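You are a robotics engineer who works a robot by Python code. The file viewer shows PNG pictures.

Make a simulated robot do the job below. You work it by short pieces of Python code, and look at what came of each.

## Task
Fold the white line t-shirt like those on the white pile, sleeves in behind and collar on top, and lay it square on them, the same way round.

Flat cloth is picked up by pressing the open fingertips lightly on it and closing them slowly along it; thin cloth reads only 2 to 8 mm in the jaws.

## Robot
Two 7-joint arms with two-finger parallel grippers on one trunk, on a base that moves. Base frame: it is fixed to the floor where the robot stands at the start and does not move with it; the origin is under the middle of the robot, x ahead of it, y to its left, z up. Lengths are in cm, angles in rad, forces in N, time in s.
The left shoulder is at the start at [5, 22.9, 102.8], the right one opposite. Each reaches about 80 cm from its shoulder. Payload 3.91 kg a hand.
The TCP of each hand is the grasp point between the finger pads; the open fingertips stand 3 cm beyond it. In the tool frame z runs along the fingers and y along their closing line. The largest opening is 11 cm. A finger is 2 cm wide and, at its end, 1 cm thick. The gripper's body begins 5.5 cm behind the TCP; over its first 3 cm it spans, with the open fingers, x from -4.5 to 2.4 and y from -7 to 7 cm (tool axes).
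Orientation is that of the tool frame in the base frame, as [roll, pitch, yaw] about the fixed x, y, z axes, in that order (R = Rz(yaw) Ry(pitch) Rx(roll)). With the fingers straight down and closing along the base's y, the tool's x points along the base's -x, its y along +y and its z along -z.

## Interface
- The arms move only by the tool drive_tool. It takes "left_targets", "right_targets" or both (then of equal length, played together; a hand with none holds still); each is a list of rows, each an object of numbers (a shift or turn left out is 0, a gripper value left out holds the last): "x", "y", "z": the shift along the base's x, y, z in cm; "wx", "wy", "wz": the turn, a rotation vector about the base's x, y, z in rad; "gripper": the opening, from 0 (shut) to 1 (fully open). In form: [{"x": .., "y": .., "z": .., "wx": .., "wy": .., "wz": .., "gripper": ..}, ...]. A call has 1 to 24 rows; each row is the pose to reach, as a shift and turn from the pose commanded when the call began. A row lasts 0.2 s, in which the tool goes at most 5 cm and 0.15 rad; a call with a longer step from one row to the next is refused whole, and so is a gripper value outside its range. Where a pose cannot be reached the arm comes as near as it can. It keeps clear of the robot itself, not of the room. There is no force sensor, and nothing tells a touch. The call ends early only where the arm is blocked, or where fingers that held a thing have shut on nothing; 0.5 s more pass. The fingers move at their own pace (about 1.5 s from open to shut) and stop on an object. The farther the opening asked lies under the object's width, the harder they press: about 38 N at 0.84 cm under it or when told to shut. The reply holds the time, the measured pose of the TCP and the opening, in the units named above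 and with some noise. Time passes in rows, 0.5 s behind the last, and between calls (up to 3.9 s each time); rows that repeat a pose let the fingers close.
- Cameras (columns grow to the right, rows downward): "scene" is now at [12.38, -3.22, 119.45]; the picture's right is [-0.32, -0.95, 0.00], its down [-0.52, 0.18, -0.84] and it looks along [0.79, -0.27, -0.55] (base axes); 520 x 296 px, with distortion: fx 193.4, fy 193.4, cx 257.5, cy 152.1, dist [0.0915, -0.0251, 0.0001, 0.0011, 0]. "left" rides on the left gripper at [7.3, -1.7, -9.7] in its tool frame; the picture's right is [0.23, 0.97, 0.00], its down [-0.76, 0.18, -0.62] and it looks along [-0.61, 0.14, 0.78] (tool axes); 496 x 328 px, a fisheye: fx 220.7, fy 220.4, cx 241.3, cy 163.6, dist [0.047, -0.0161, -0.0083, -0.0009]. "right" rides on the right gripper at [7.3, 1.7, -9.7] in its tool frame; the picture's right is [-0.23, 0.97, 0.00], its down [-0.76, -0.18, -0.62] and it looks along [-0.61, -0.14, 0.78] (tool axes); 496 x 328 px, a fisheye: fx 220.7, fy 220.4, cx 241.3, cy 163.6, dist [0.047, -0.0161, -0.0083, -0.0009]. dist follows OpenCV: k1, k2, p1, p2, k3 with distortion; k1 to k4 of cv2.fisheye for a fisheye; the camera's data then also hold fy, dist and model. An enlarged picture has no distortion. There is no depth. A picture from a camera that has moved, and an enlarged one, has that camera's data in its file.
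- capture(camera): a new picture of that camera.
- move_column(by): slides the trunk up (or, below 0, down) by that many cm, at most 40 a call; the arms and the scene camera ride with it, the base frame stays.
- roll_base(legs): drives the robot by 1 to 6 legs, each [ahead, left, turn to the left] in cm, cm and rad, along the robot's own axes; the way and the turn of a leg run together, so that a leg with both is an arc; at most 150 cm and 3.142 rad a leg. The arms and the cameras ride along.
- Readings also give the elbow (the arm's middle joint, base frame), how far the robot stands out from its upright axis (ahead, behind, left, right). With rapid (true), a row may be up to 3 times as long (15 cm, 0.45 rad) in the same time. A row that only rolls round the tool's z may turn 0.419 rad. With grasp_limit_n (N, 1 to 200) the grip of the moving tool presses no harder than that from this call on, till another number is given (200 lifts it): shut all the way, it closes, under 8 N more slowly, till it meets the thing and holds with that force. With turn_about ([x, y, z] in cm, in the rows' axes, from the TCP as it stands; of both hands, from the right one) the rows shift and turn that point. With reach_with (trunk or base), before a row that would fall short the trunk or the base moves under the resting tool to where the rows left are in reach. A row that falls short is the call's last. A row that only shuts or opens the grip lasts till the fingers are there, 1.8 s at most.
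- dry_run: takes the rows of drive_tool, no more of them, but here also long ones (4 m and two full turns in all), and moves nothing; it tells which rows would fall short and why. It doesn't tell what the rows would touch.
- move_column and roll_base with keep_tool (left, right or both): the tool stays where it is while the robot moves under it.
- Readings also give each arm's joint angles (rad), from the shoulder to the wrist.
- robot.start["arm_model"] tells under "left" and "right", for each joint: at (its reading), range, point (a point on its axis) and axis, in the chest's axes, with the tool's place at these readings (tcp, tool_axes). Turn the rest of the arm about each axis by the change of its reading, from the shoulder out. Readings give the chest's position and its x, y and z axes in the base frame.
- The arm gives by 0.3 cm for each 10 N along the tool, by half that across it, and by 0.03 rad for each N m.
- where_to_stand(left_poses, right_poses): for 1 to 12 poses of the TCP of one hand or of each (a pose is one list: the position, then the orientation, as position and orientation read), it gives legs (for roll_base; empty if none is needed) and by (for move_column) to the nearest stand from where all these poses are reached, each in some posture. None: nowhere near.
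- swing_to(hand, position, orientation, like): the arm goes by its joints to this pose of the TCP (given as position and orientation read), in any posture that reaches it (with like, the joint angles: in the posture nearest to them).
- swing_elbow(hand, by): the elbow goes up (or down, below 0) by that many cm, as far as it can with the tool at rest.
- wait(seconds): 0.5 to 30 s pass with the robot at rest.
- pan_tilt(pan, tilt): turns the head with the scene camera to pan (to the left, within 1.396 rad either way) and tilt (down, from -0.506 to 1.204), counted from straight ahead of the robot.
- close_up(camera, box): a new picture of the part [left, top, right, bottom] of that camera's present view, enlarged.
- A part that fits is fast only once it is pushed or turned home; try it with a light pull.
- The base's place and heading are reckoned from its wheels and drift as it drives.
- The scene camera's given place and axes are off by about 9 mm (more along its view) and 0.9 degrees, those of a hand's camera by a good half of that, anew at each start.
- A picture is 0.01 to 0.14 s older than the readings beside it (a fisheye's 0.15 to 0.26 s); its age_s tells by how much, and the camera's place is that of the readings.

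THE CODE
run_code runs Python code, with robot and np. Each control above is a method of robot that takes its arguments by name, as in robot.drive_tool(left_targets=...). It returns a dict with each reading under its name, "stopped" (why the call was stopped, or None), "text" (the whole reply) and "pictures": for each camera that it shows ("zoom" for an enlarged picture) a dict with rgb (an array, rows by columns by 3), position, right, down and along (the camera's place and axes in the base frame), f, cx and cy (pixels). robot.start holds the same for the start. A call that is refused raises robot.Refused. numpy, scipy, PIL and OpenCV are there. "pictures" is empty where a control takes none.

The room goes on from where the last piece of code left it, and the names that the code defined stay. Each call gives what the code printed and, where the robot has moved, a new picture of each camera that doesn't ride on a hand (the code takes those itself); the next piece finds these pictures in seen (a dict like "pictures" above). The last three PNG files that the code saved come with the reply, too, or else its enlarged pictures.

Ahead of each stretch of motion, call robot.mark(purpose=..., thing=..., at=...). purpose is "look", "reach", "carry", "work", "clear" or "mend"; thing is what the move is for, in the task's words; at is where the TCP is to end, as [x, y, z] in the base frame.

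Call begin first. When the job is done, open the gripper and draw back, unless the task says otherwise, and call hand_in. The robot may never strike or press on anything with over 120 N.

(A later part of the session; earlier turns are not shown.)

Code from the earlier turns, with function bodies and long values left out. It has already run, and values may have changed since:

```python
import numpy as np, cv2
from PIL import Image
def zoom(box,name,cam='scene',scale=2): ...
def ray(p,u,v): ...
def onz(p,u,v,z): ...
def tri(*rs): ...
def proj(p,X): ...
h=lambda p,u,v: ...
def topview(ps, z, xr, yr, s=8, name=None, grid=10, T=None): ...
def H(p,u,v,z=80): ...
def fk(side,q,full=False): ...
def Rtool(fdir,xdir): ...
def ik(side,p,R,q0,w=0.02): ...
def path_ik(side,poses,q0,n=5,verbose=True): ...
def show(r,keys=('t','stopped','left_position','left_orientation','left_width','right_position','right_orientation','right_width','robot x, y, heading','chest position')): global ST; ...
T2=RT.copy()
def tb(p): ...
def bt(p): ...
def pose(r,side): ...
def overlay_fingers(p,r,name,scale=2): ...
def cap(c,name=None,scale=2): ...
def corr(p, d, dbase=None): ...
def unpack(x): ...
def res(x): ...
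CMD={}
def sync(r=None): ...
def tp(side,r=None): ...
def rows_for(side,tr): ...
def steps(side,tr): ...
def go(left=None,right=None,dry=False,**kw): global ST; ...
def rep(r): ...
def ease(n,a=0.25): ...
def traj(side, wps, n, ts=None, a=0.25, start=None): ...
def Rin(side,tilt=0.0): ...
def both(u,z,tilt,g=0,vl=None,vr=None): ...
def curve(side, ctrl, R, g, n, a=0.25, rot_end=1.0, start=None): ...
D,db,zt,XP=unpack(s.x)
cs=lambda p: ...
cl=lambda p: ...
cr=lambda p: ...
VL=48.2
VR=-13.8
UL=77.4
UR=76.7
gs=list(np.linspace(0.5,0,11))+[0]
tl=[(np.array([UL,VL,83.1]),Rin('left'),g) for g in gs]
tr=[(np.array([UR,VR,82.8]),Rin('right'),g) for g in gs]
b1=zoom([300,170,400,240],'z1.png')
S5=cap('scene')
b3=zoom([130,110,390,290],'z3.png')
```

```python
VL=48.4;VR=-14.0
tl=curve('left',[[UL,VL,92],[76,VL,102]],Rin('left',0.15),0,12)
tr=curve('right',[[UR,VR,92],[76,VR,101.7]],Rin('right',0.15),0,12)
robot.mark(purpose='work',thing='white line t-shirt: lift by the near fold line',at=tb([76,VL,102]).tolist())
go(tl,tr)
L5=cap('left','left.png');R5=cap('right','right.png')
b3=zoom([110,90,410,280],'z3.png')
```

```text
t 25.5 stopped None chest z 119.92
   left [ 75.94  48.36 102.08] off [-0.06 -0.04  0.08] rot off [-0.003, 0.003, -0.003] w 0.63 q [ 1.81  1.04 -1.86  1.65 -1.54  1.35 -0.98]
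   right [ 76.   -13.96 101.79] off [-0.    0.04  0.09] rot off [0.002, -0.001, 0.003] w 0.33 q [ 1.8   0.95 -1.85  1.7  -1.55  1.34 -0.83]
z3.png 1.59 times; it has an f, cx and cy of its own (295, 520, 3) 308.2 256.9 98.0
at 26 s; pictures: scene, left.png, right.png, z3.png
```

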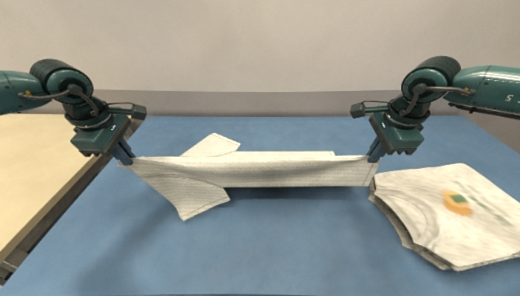

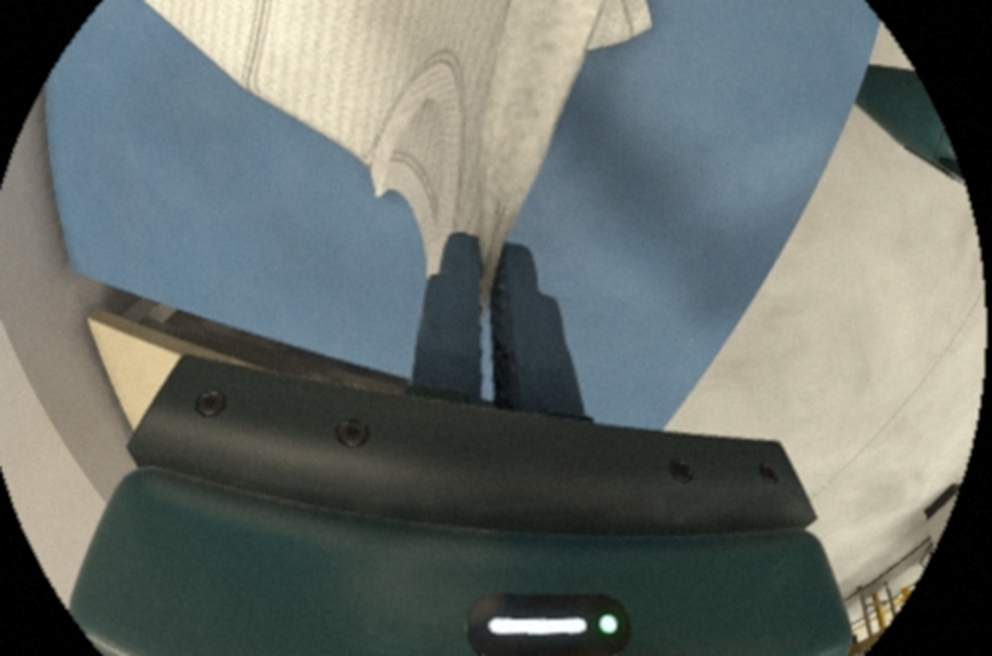

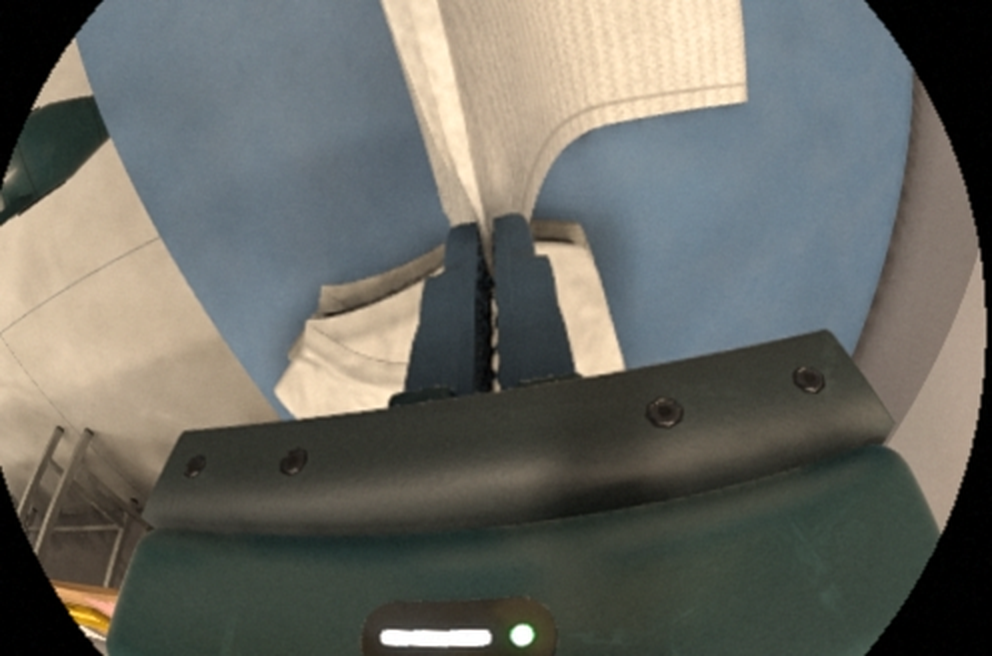

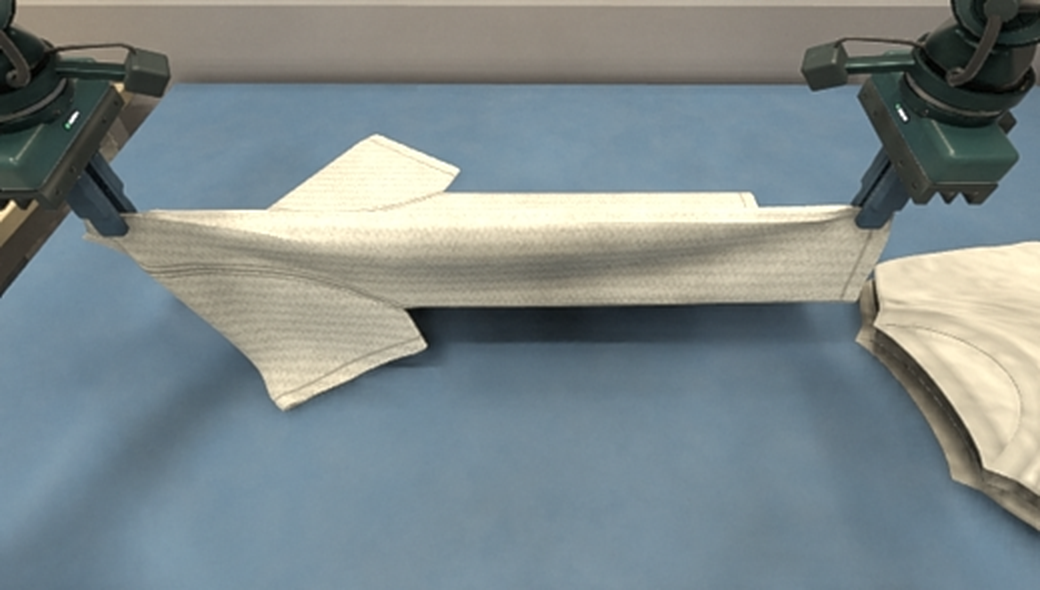

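```python
tl=curve('left',[[72,VL,122],[65,VL,135.0]],Rin('left',0.65),0,16)
tr=curve('right',[[72,VR,122],[65,VR,134.7]],Rin('right',0.65),0,16)
robot.mark(purpose='work',thing='white line t-shirt: lift clear of the table',at=tb([65,VL,135]).tolist())
go(tl,tr)
L5=cap('left','left.png');R5=cap('right','right.png');S6=cap('scene','s.png')
```

```text
t 30.2 stopped None chest z 119.81
   left [ 64.97  48.39 135.05] off [-0.03 -0.01  0.05] rot off [-0.002, 0.0, -0.0] w 0.63 q [ 2.46  1.19 -1.54  1.85 -1.41  1.79 -0.88]
   right [ 64.91 -14.08 134.83] off [-0.09 -0.08  0.13] rot off [0.004, 0.0, -0.004] w 0.33 q [ 2.41  1.08 -1.48  1.91 -1.4   1.78 -0.72]
at 31 s; pictures: scene, left.png, right.png, s.png
```

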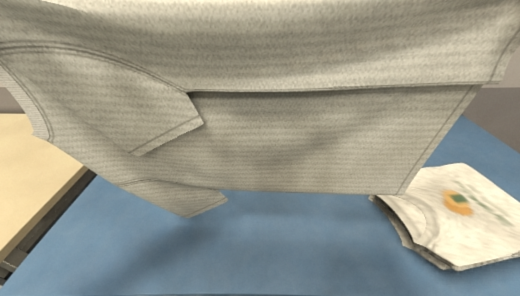

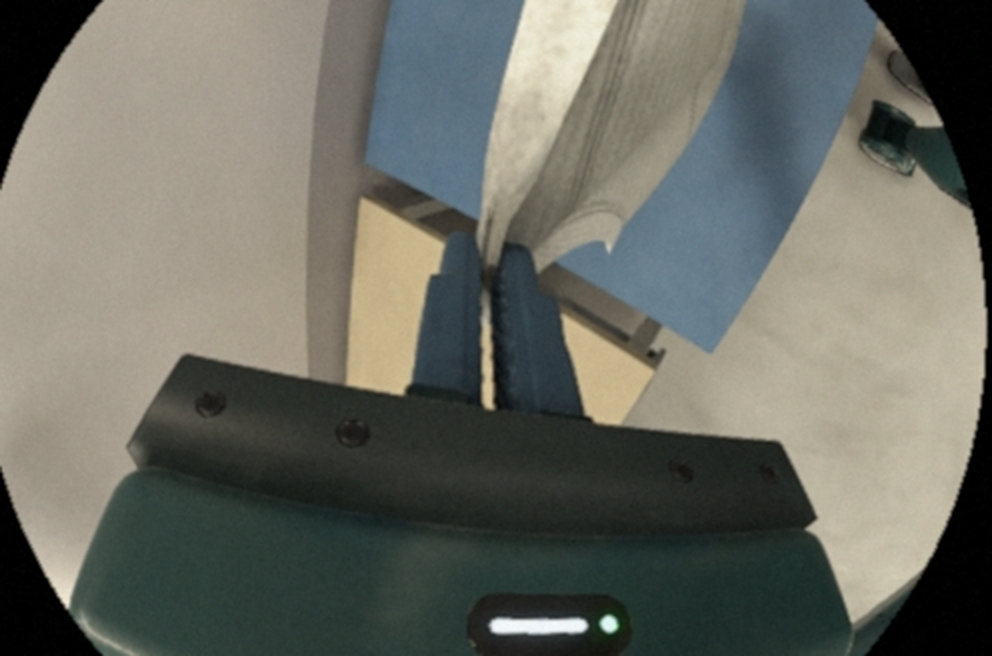

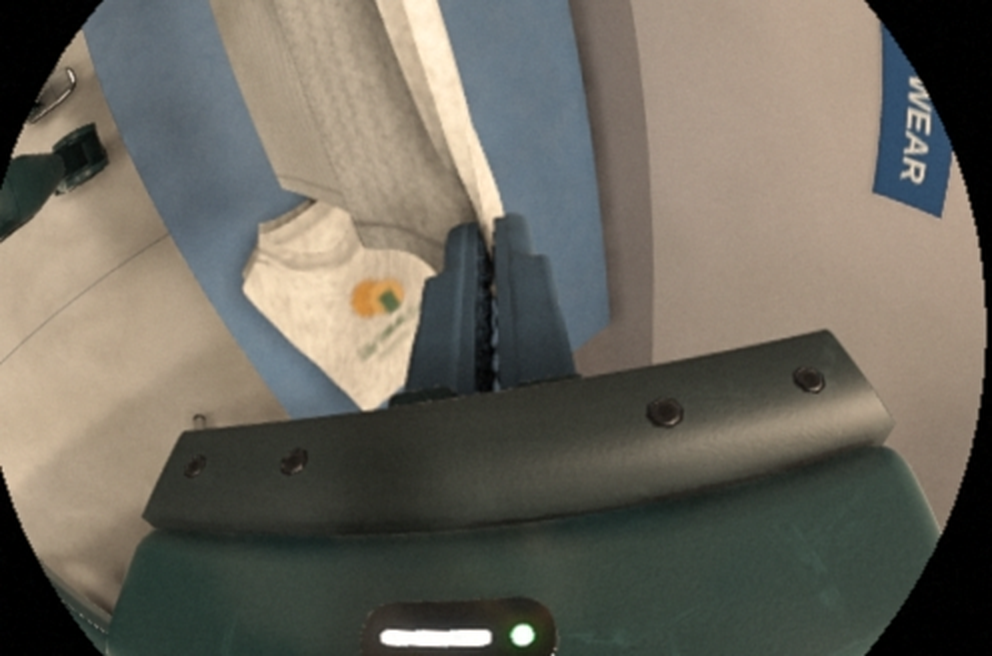

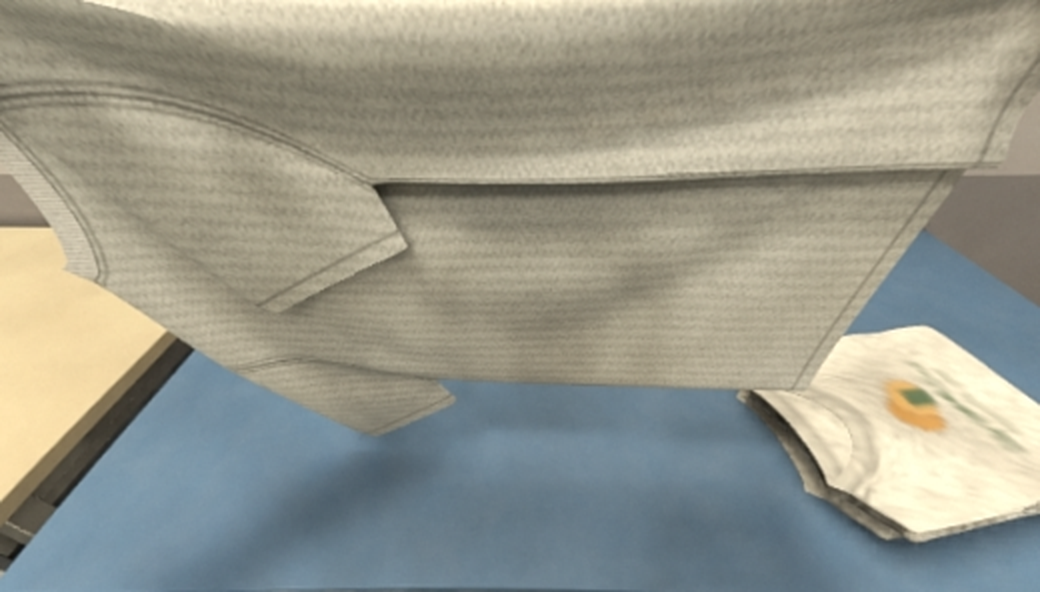

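```python
def HT(p,u,v,z=None,uu=None,vv=None,sc=2):
    o,d=ray(p,(u+.5)/sc-.5,(v+.5)/sc-.5);o=bt(o);d=bt(d)
    if z is not None: t=(z-o[2])/d[2]
    elif uu is not None: t=(uu-o[0])/d[0]
    else: t=(vv-o[1])/d[1]
    return (o+t*d).round(2)
print(CMD['left'][0], CMD['right'][0])
S7=cap('scene','s.png')
q=cs(S6)
for n,(u,v) in dict(tipB=(377,436),inB=(456,398),hemB=(806,389),pitB=(442,380),tipA=(275,313),hemA=(1005,167),pitA=(374,185)).items():
    print(n,HT(q,u,v,z=80.2),HT(q,u,v,uu=67))
c1=zoom([130,160,270,250],'z1.png')
```

```text
[ 65.   48.4 135. ] [ 65.  -14.  134.7]
tipB [70.56 36.47 80.2 ] [67.   34.06 86.32]
inB [77.17 25.37 80.2 ] [67.   22.63 94.67]
hemB [ 79.48 -31.92  80.2 ] [ 67.   -17.43  96.94]
pitB [80.86 28.23 80.2 ] [67.   23.88 98.19]
tipA [98.2  64.28 80.2 ] [ 67.    38.35 108.82]
hemA [ 163.66 -134.37   80.2 ] [ 67.   -18.49 122.31]
pitA [158.45  60.88  80.2 ] [ 67.    25.81 121.78]
z1.png 3.35 times; it has an f, cx and cy of its own (295, 520, 3) 647.6 446.1 -25.7
at 31 s; pictures: s.png, z1.png
```

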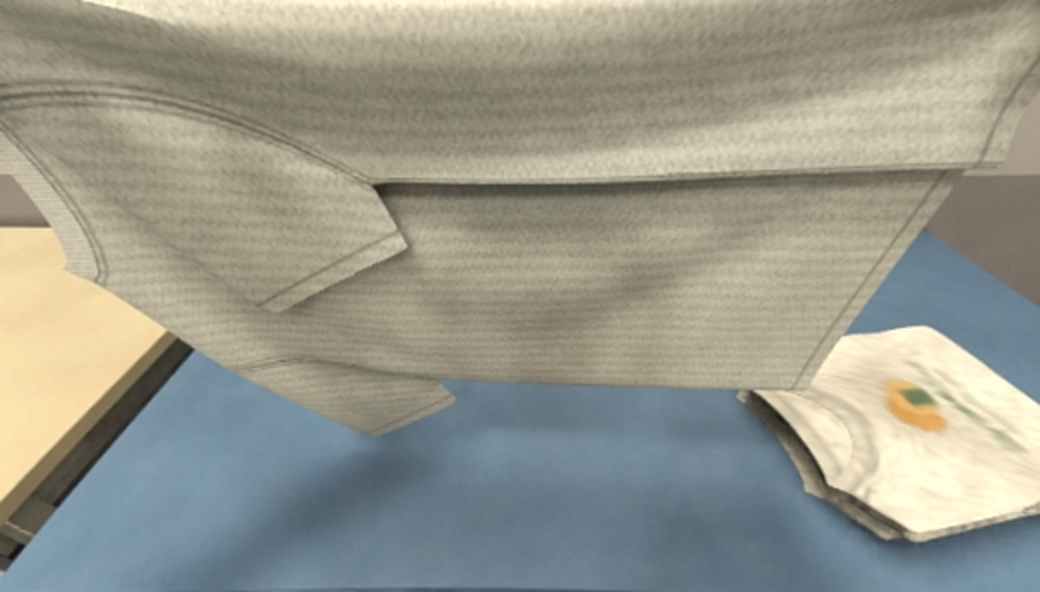

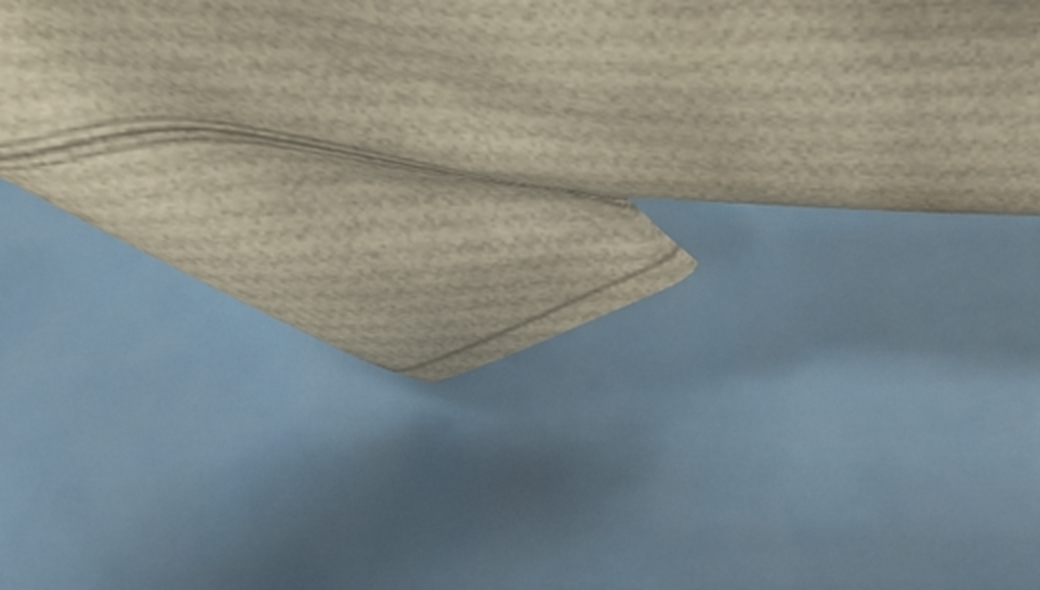

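```python
def poly(pts,n,a=0.2,smooth=1.5):
    # even-speed, corner-rounded path through rows of pts (first 3 columns are cm)
    from scipy.ndimage import gaussian_filter1d
    P=np.array(pts,float);L=np.r_[0,np.cumsum(np.linalg.norm(np.diff(P[:,:3],axis=0),axis=1)+1e-6)]
    m=600;ss=np.linspace(0,L[-1],m);Q=np.stack([np.interp(ss,L,P[:,i]) for i in range(P.shape[1])],1)
    if smooth:
        k=int(min(m-2,4*smooth/L[-1]*m+1));E=np.r_[2*Q[0]-Q[k:0:-1],Q,2*Q[-1]-Q[-2:-k-2:-1]]
        Q=gaussian_filter1d(E,smooth/L[-1]*m,axis=0,mode='nearest')[k:k+m];Q[-1]=P[-1]
    s=ease(n,a)*L[-1]
    return np.stack([np.interp(s,ss,Q[:,i]) for i in range(P.shape[1])],1)
def pair(Q,g=0):
    return [(np.array([q[0],VL,q[2]]),Rin('left',q[3]),g) for q in Q],[(np.array([q[0],VR,q[2]-0.3]),Rin('right',q[3]),g) for q in Q]
Q=poly([[65,0,135,.65],[66,0,132.5,.65],[74,0,130,.65],[96,0,106,.65]],24,a=0.15)
tl,tr=pair(Q)
r=go(tl,tr,dry=True)
if 'every row' in r['text']:
    robot.mark(purpose='work',thing='white line t-shirt: lay the far sleeve and side face down',at=tb([96,VL,106]).tolist())
    go(tl,tr)
    L5=cap('left','left.png');R5=cap('right','right.png');S7=cap('scene');c1=zoom([120,110,400,280],'z1.png')
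```

```text
[('left', array([2.14, 0.  ])), ('right', array([2.14, 0.  ]))]
every row is in reach
t 36.8 stopped None chest z 119.89
   left [ 95.87  48.42 106.14] off [-0.13  0.02  0.14] rot off [-0.0, 0.0, 0.002] w 0.63 q [ 1.69  0.69 -1.76  1.01 -1.67  0.91 -1.17]
   right [ 95.92 -14.02 105.82] off [-0.08 -0.02  0.12] rot off [0.005, -0.001, -0.004] w 0.33 q [ 1.69  0.62 -1.76  1.07 -1.75  0.93 -1.02]
z1.png 1.78 times; it has an f, cx and cy of its own (295, 520, 3) 344.7 256.4 74.6
at 38 s; pictures: scene, left.png, right.png, z1.png
```

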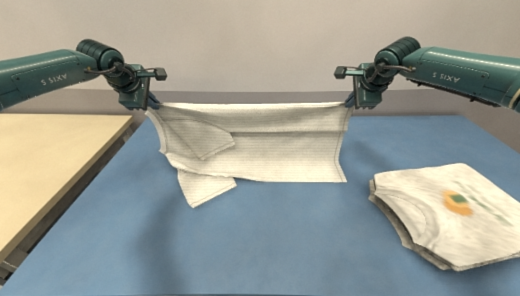

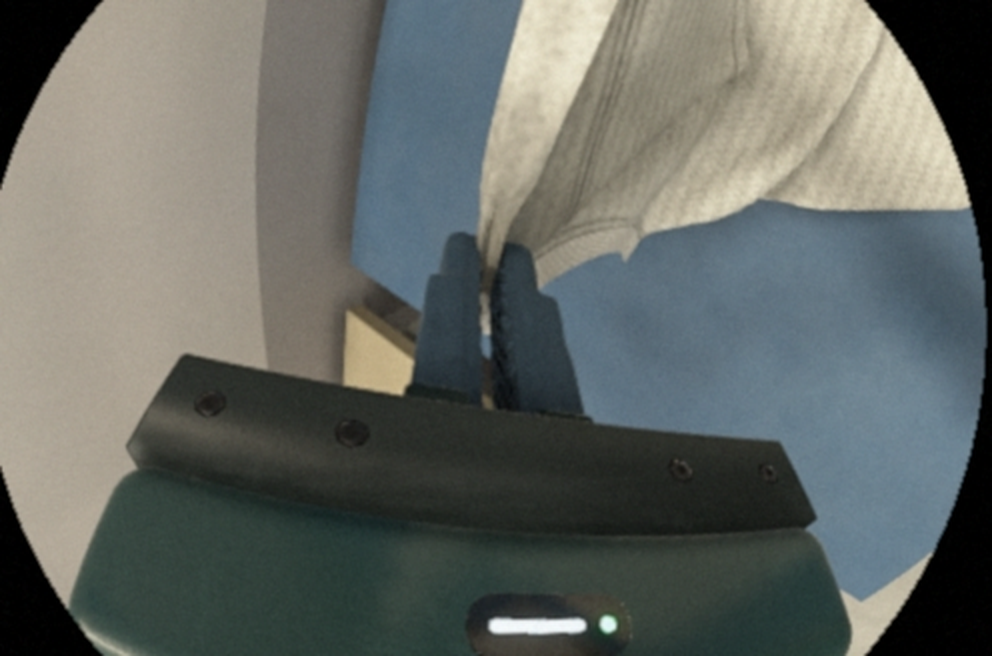

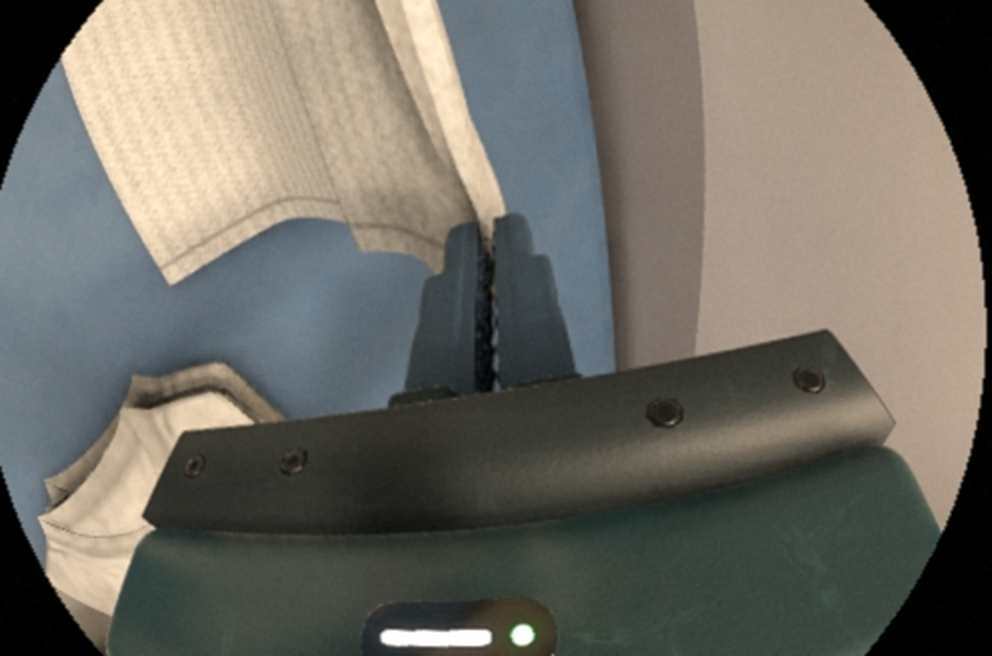

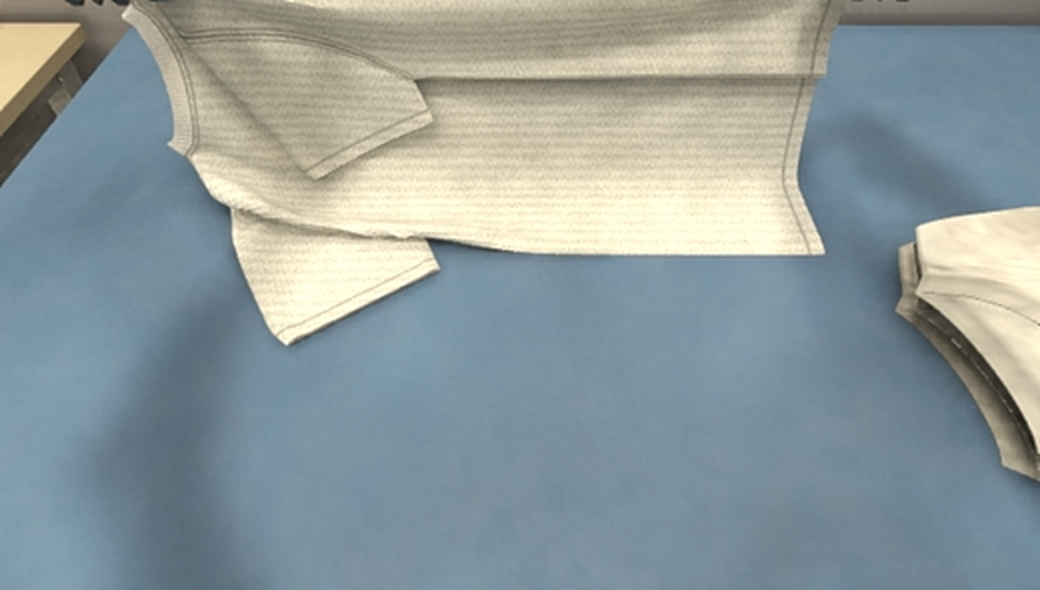

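```python
c2=zoom([150,140,260,212],'z2.png')
q=cs(c1)
for n,(u,v) in dict(tipB=(288,345),inB=(440,268),hemB=(825,254),edge=(600,254),sl_top=(232,240),pleat=(330,232)).items():
    print(n,HT(q,u,v,z=80.3))
c3=zoom([270,0,496,200],'z3.png',cam='left')
topview([cs(S7),cs(c1),cs(c2)],80.3,(55,115),(-25,60),s=11,name='top.png',T=T2);
```

```text
z2.png 4.13 times; it has an f, cx and cy of its own (295, 520, 3) 799.0 471.8 49.9
tipB [73.94 35.83 80.3 ]
inB [82.7  22.81 80.3 ]
hemB [ 84.39 -16.04  80.3 ]
edge [84.45  6.71 80.3 ]
sl_top [86.44 44.75 80.3 ]
pleat [87.52 34.77 80.3 ]
z3.png 0.52 times; it has an f, cx and cy of its own (496, 496, 3) 115.7 247.8 247.8
at 38 s; pictures: z2.png, z3.png, top.png
```

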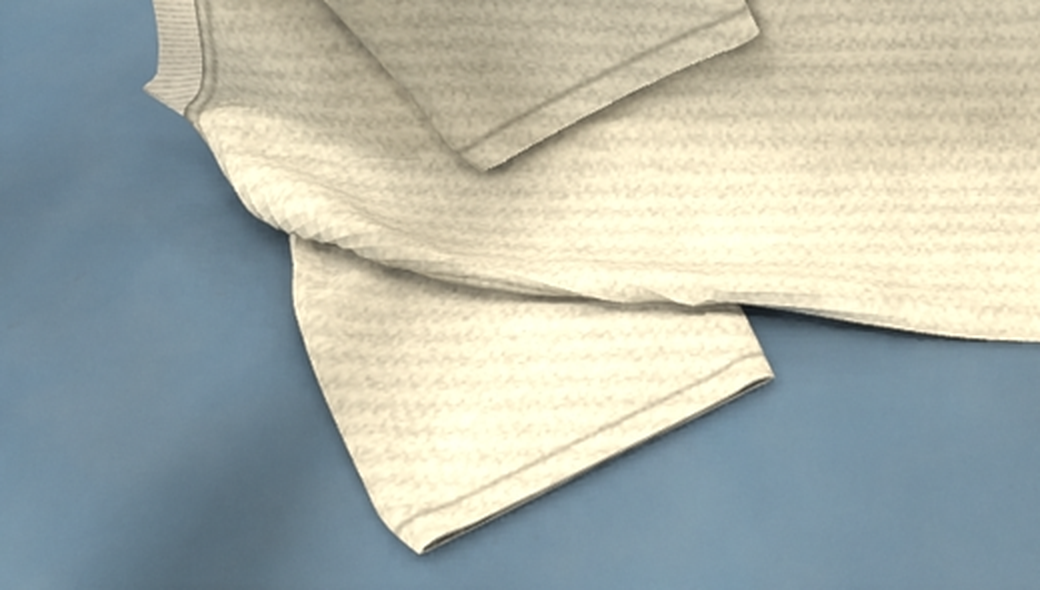

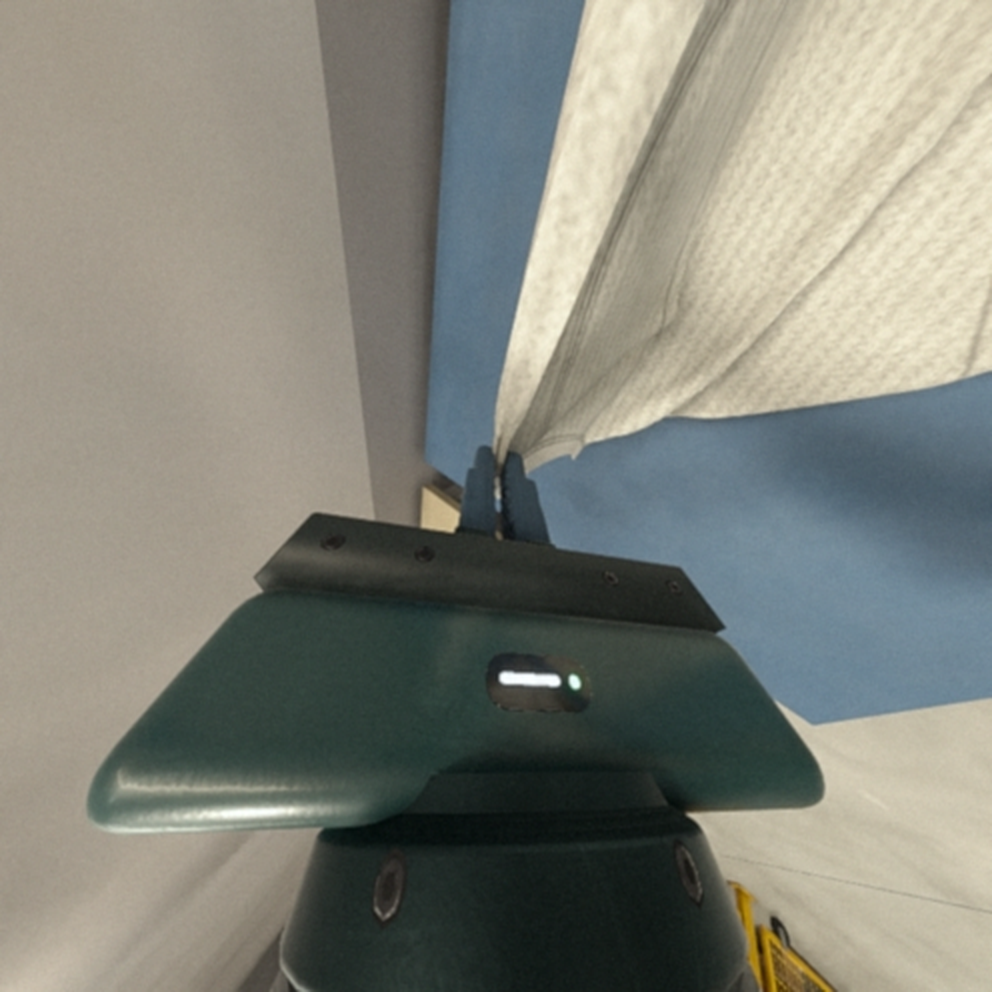

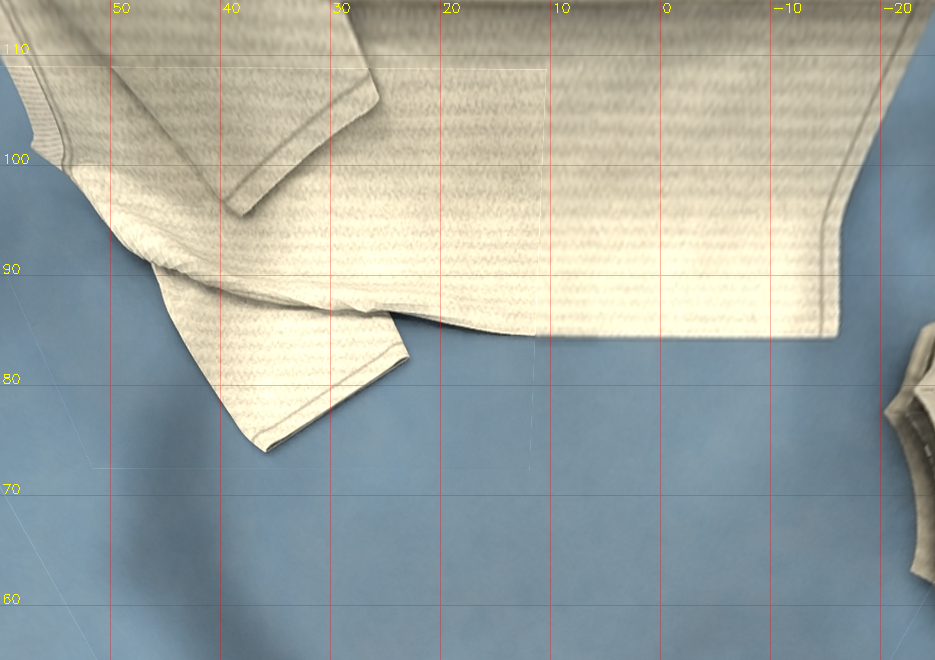

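```python
Q=poly([[96,0,106,.65],[100.5,0,107.5,.85]],7,a=0.4,smooth=0)
tl,tr=pair(Q)
r=go(tl,tr,dry=True)
if 'every row' in r['text']:
    robot.mark(purpose='work',thing='white line t-shirt: draw the far sleeve flat',at=tb([100.5,VL,107.5]).tolist())
    go(tl,tr)
    L5=cap('left','left.png');S7=cap('scene');c1=zoom([120,110,400,280],'z1.png');c2=zoom([150,130,260,202],'z2.png')
    topview([cs(S7),cs(c1),cs(c2)],80.3,(55,115),(-25,60),s=11,name='top.png',T=T2);
```

```text
[('left', array([1.13, 0.05])), ('right', array([1.13, 0.05]))]
every row is in reach
t 39.3 stopped None chest z 119.89
   left [100.43  48.32 107.61] off [-0.07 -0.08  0.11] rot off [0.005, 0.005, -0.0] w 0.63 q [ 1.64  0.61 -1.73  0.87 -1.74  0.71 -1.18]
   right [100.45 -14.01 107.3 ] off [-0.05 -0.01  0.1 ] rot off [0.002, 0.0, 0.0] w 0.33 q [ 1.65  0.56 -1.75  0.93 -1.85  0.73 -1.  ]
z1.png 1.78 times; it has an f, cx and cy of its own (295, 520, 3) 344.7 256.4 74.6
z2.png 4.12 times; it has an f, cx and cy of its own (295, 520, 3) 797.3 471.4 90.8
at 40 s; pictures: scene, z1.png, z2.png, top.png
```

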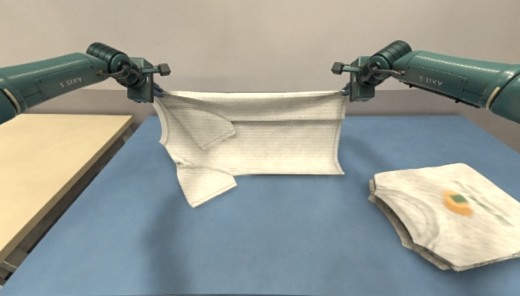

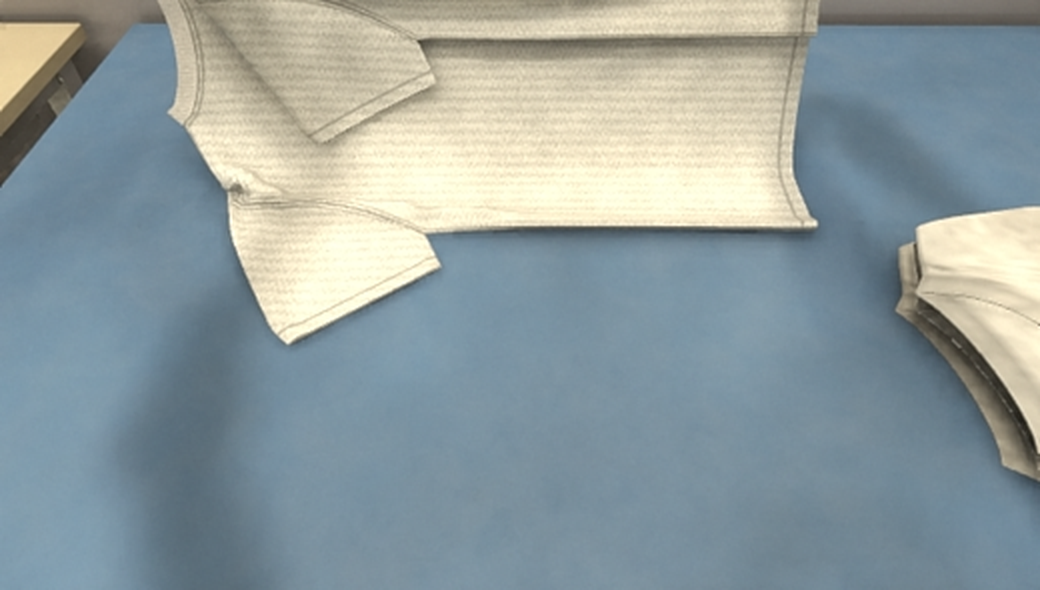

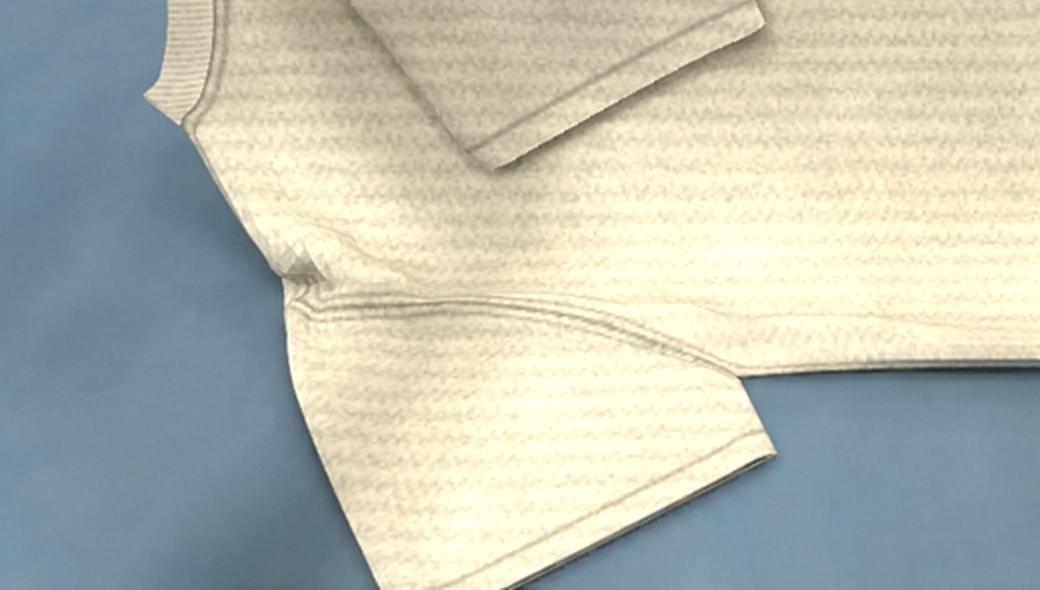

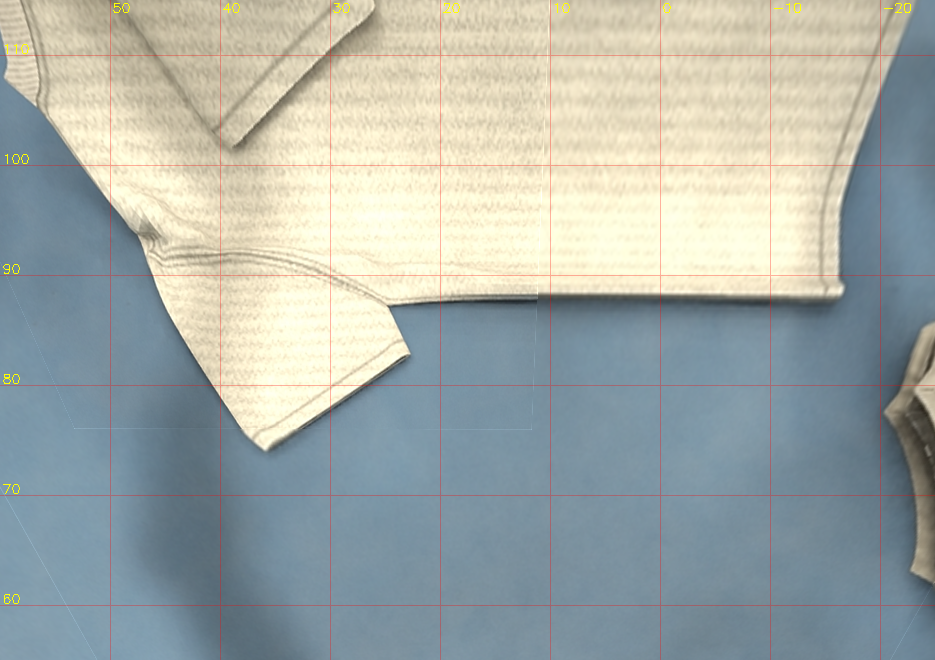

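```python
def tip2tcp(u,hh,t): return [u-3*np.sin(t),0,80.3+hh+3*np.cos(t),t]
pts=[[100.5,0,107.5,.85]]+[tip2tcp(*a) for a in[(98.5,22.3,.82),(93.5,20.5,.8),(88.2,17.8,.78),(83.8,14.3,.76),(80.3,10.3,.75),(77.5,5.5,.75),(75.8,2.6,.75)]]
Q=poly(pts,22,a=0.2)
tl,tr=pair(Q)
r=go(tl,tr,dry=True)
if 'every row' in r['text']:
    robot.mark(purpose='work',thing='white line t-shirt: fold both sides behind',at=tb([Q[-1][0],VL,Q[-1][2]]).tolist())
    go(tl,tr)
    L5=cap('left','left.png');R5=cap('right','right.png');S7=cap('scene');c1=zoom([120,120,400,260],'z1.png')
    topview([cs(S7),cs(c1)],81,(55,115),(-25,60),s=11,name='top.png',T=T2);
```

```text
[('left', array([2.04, 0.01])), ('right', array([2.04, 0.01]))]
every row is in reach
t 45.5 stopped None chest z 119.84
   left [73.64 48.35 85.16] off [-0.11 -0.05  0.06] rot off [0.002, 0.001, -0.002] w 0.63 q [ 1.27  1.2  -1.93  1.91 -2.85  0.69 -0.1 ]
   right [ 73.74 -14.01  84.89] off [-0.02 -0.01  0.09] rot off [0.002, -0.003, 0.003] w 0.33 q [ 1.08  1.1  -1.71  1.95 -2.87  0.84 -0.12]
z1.png 1.93 times; it has an f, cx and cy of its own (295, 520, 3) 373.6 256.0 76.8
at 46 s; pictures: scene, right.png, z1.png, top.png
```

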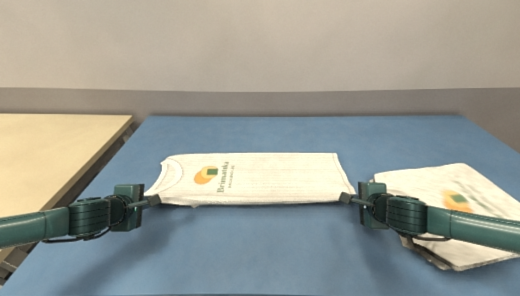

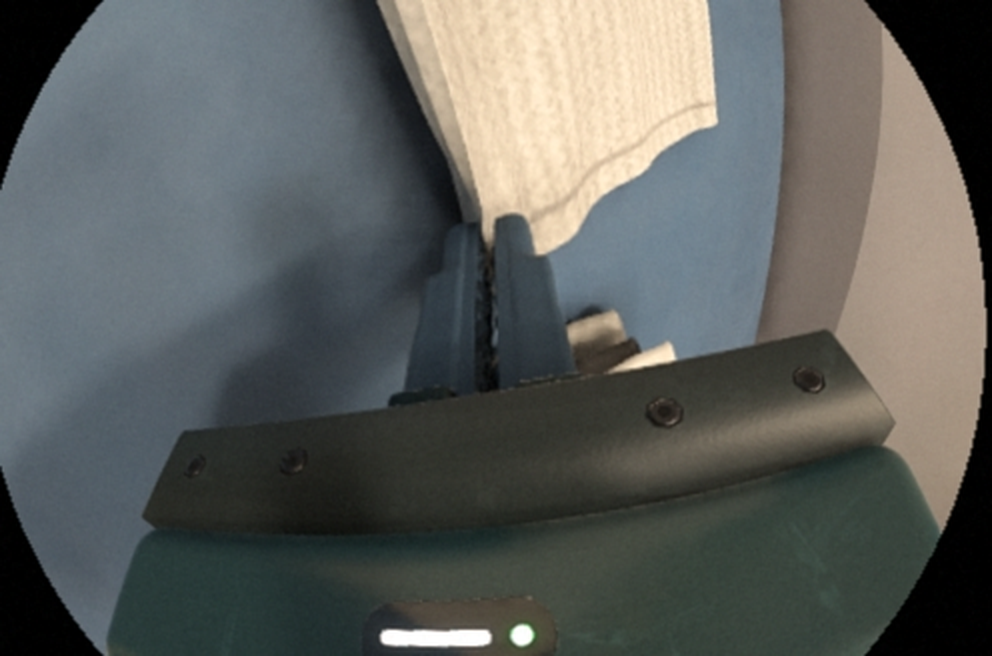

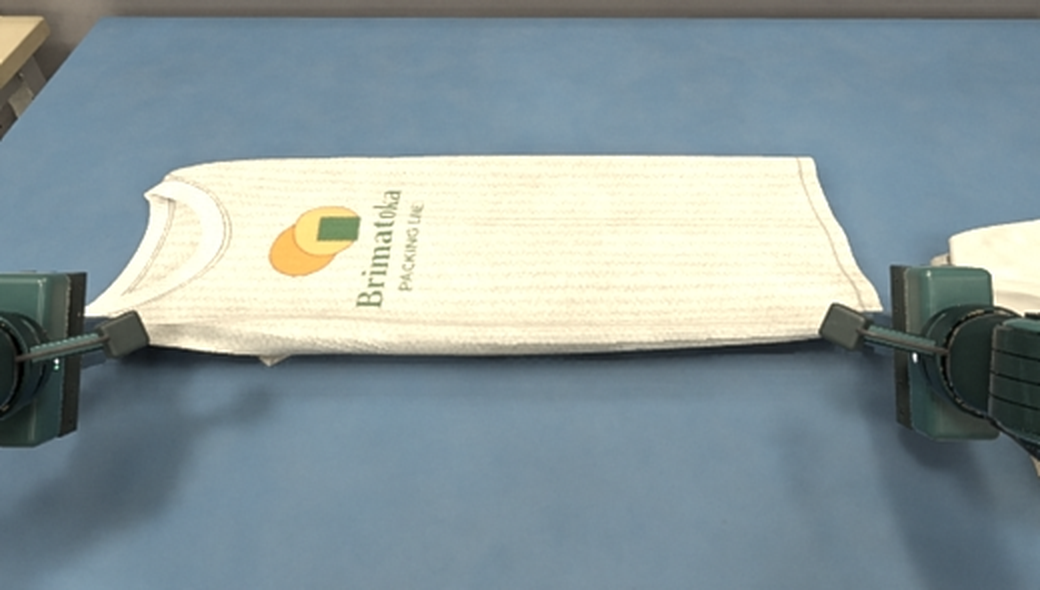

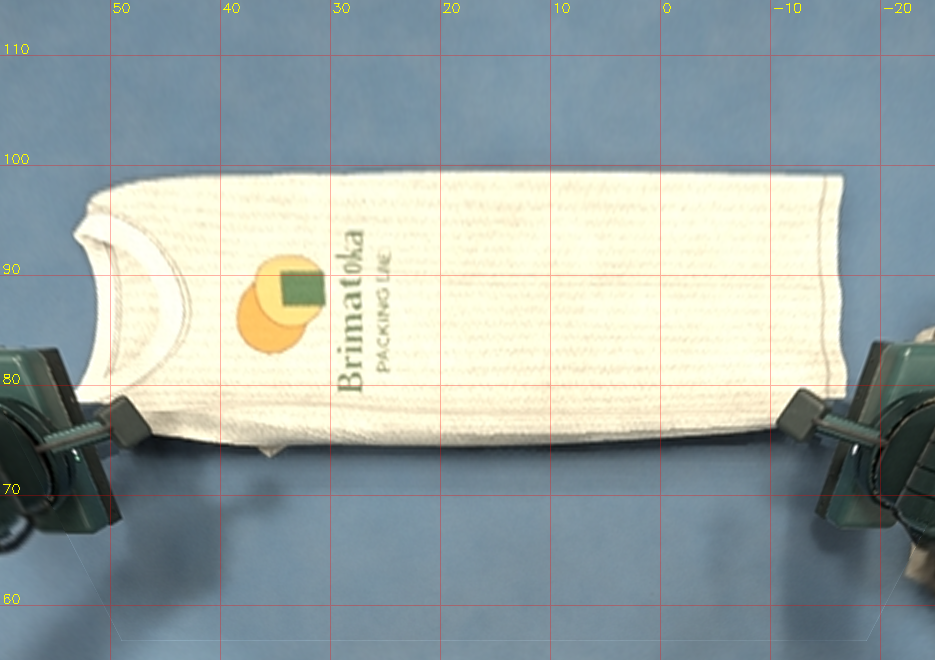

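```python
Q1=poly([Q[-1],tip2tcp(73.2,1.35,.62)],6,a=0.4,smooth=0)
tl,tr=pair(Q1)
for g in (0.12,0.17,0.17):
    a,b=pair(Q1[-1:],g);tl+=a;tr+=b
Q2=poly([Q1[-1],tip2tcp(70.0,2.6,.45),tip2tcp(68,9,.25)],10,a=0.3,smooth=1)
a,b=pair(Q2,0.17);tl+=a;tr+=b
r=go(tl,tr,dry=True)
if 'every row' in r['text']:
    robot.mark(purpose='work',thing='white line t-shirt: set the side fold down',at=tb([Q1[-1][0],VL,Q1[-1][2]]).tolist())
    go(tl[:6],tr[:6])
    S7=cap('scene');c1=zoom([120,120,400,260],'z1.png')
    topview([cs(S7),cs(c1)],81,(55,115),(-25,60),s=11,name='top.png',T=T2);
```

```text
[('left', array([1.42, 0.07])), ('right', array([1.42, 0.07]))]
every row is in reach
t 47.1 stopped None chest z 119.84
   left [71.36 48.37 84.17] off [-0.1  -0.03  0.08] rot off [-0.0, -0.003, -0.003] w 0.63 q [ 1.32  1.22 -1.97  1.94 -2.65  0.71 -0.24]
   right [ 71.38 -13.93  83.92] off [-0.07  0.07  0.13] rot off [0.003, -0.004, 0.0] w 0.33 q [ 1.1   1.12 -1.73  1.98 -2.7   0.88 -0.22]
z1.png 1.93 times; it has an f, cx and cy of its own (295, 520, 3) 373.6 256.0 76.8
at 47 s; pictures: scene, z1.png, top.png
```

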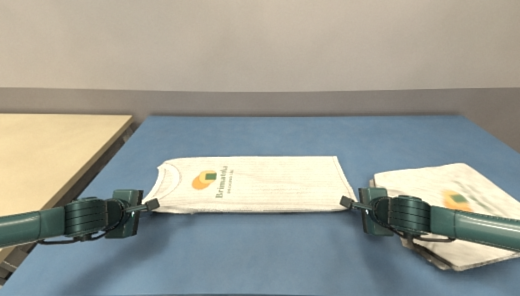

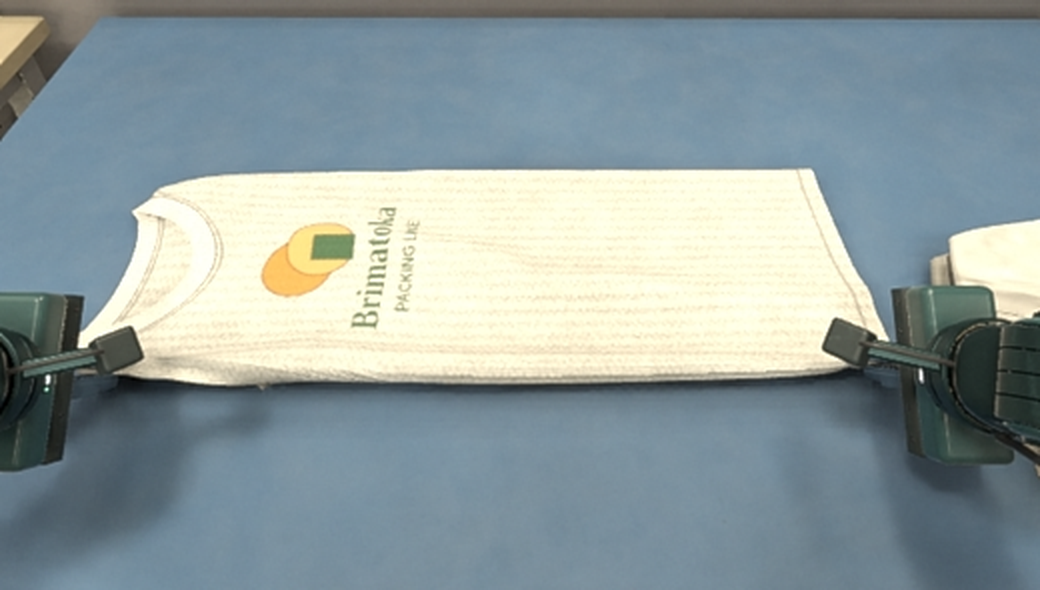

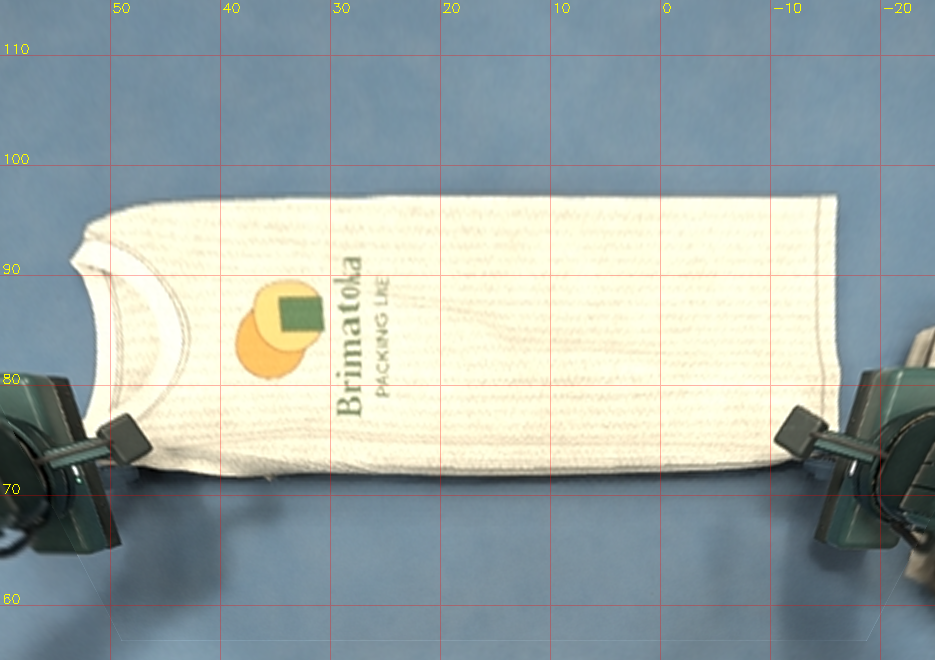

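```python
robot.mark(purpose='clear',thing='white line t-shirt',at=tb([Q2[-1][0],VL,Q2[-1][2]]).tolist())
go(tl[6:],tr[6:])
L5=cap('left','left.png');R5=cap('right','right.png');S7=cap('scene');c1=zoom([120,120,400,260],'z1.png')
topview([cs(S7),cs(c1)],81,(55,115),(-25,60),s=11,name='top.png',T=T2);
for n in('left.png','right.png'): Image.open(n).save(n)
```

```text
t 50.8 stopped None chest z 119.86
   left [67.14 48.42 92.34] off [-0.11  0.02  0.13] rot off [0.0, 0.005, -0.003] w 1.92 q [ 1.64  1.29 -1.96  2.04 -1.89  1.1  -0.74]
   right [ 67.18 -14.    92.08] off [-0.07 -0.    0.17] rot off [0.003, 0.0, 0.002] w 1.83 q [ 1.35  1.19 -1.65  2.09 -1.99  1.22 -0.59]
z1.png 1.93 times; it has an f, cx and cy of its own (295, 520, 3) 373.6 256.0 76.8
at 51 s; pictures: scene, top.png, left.png, right.png
```

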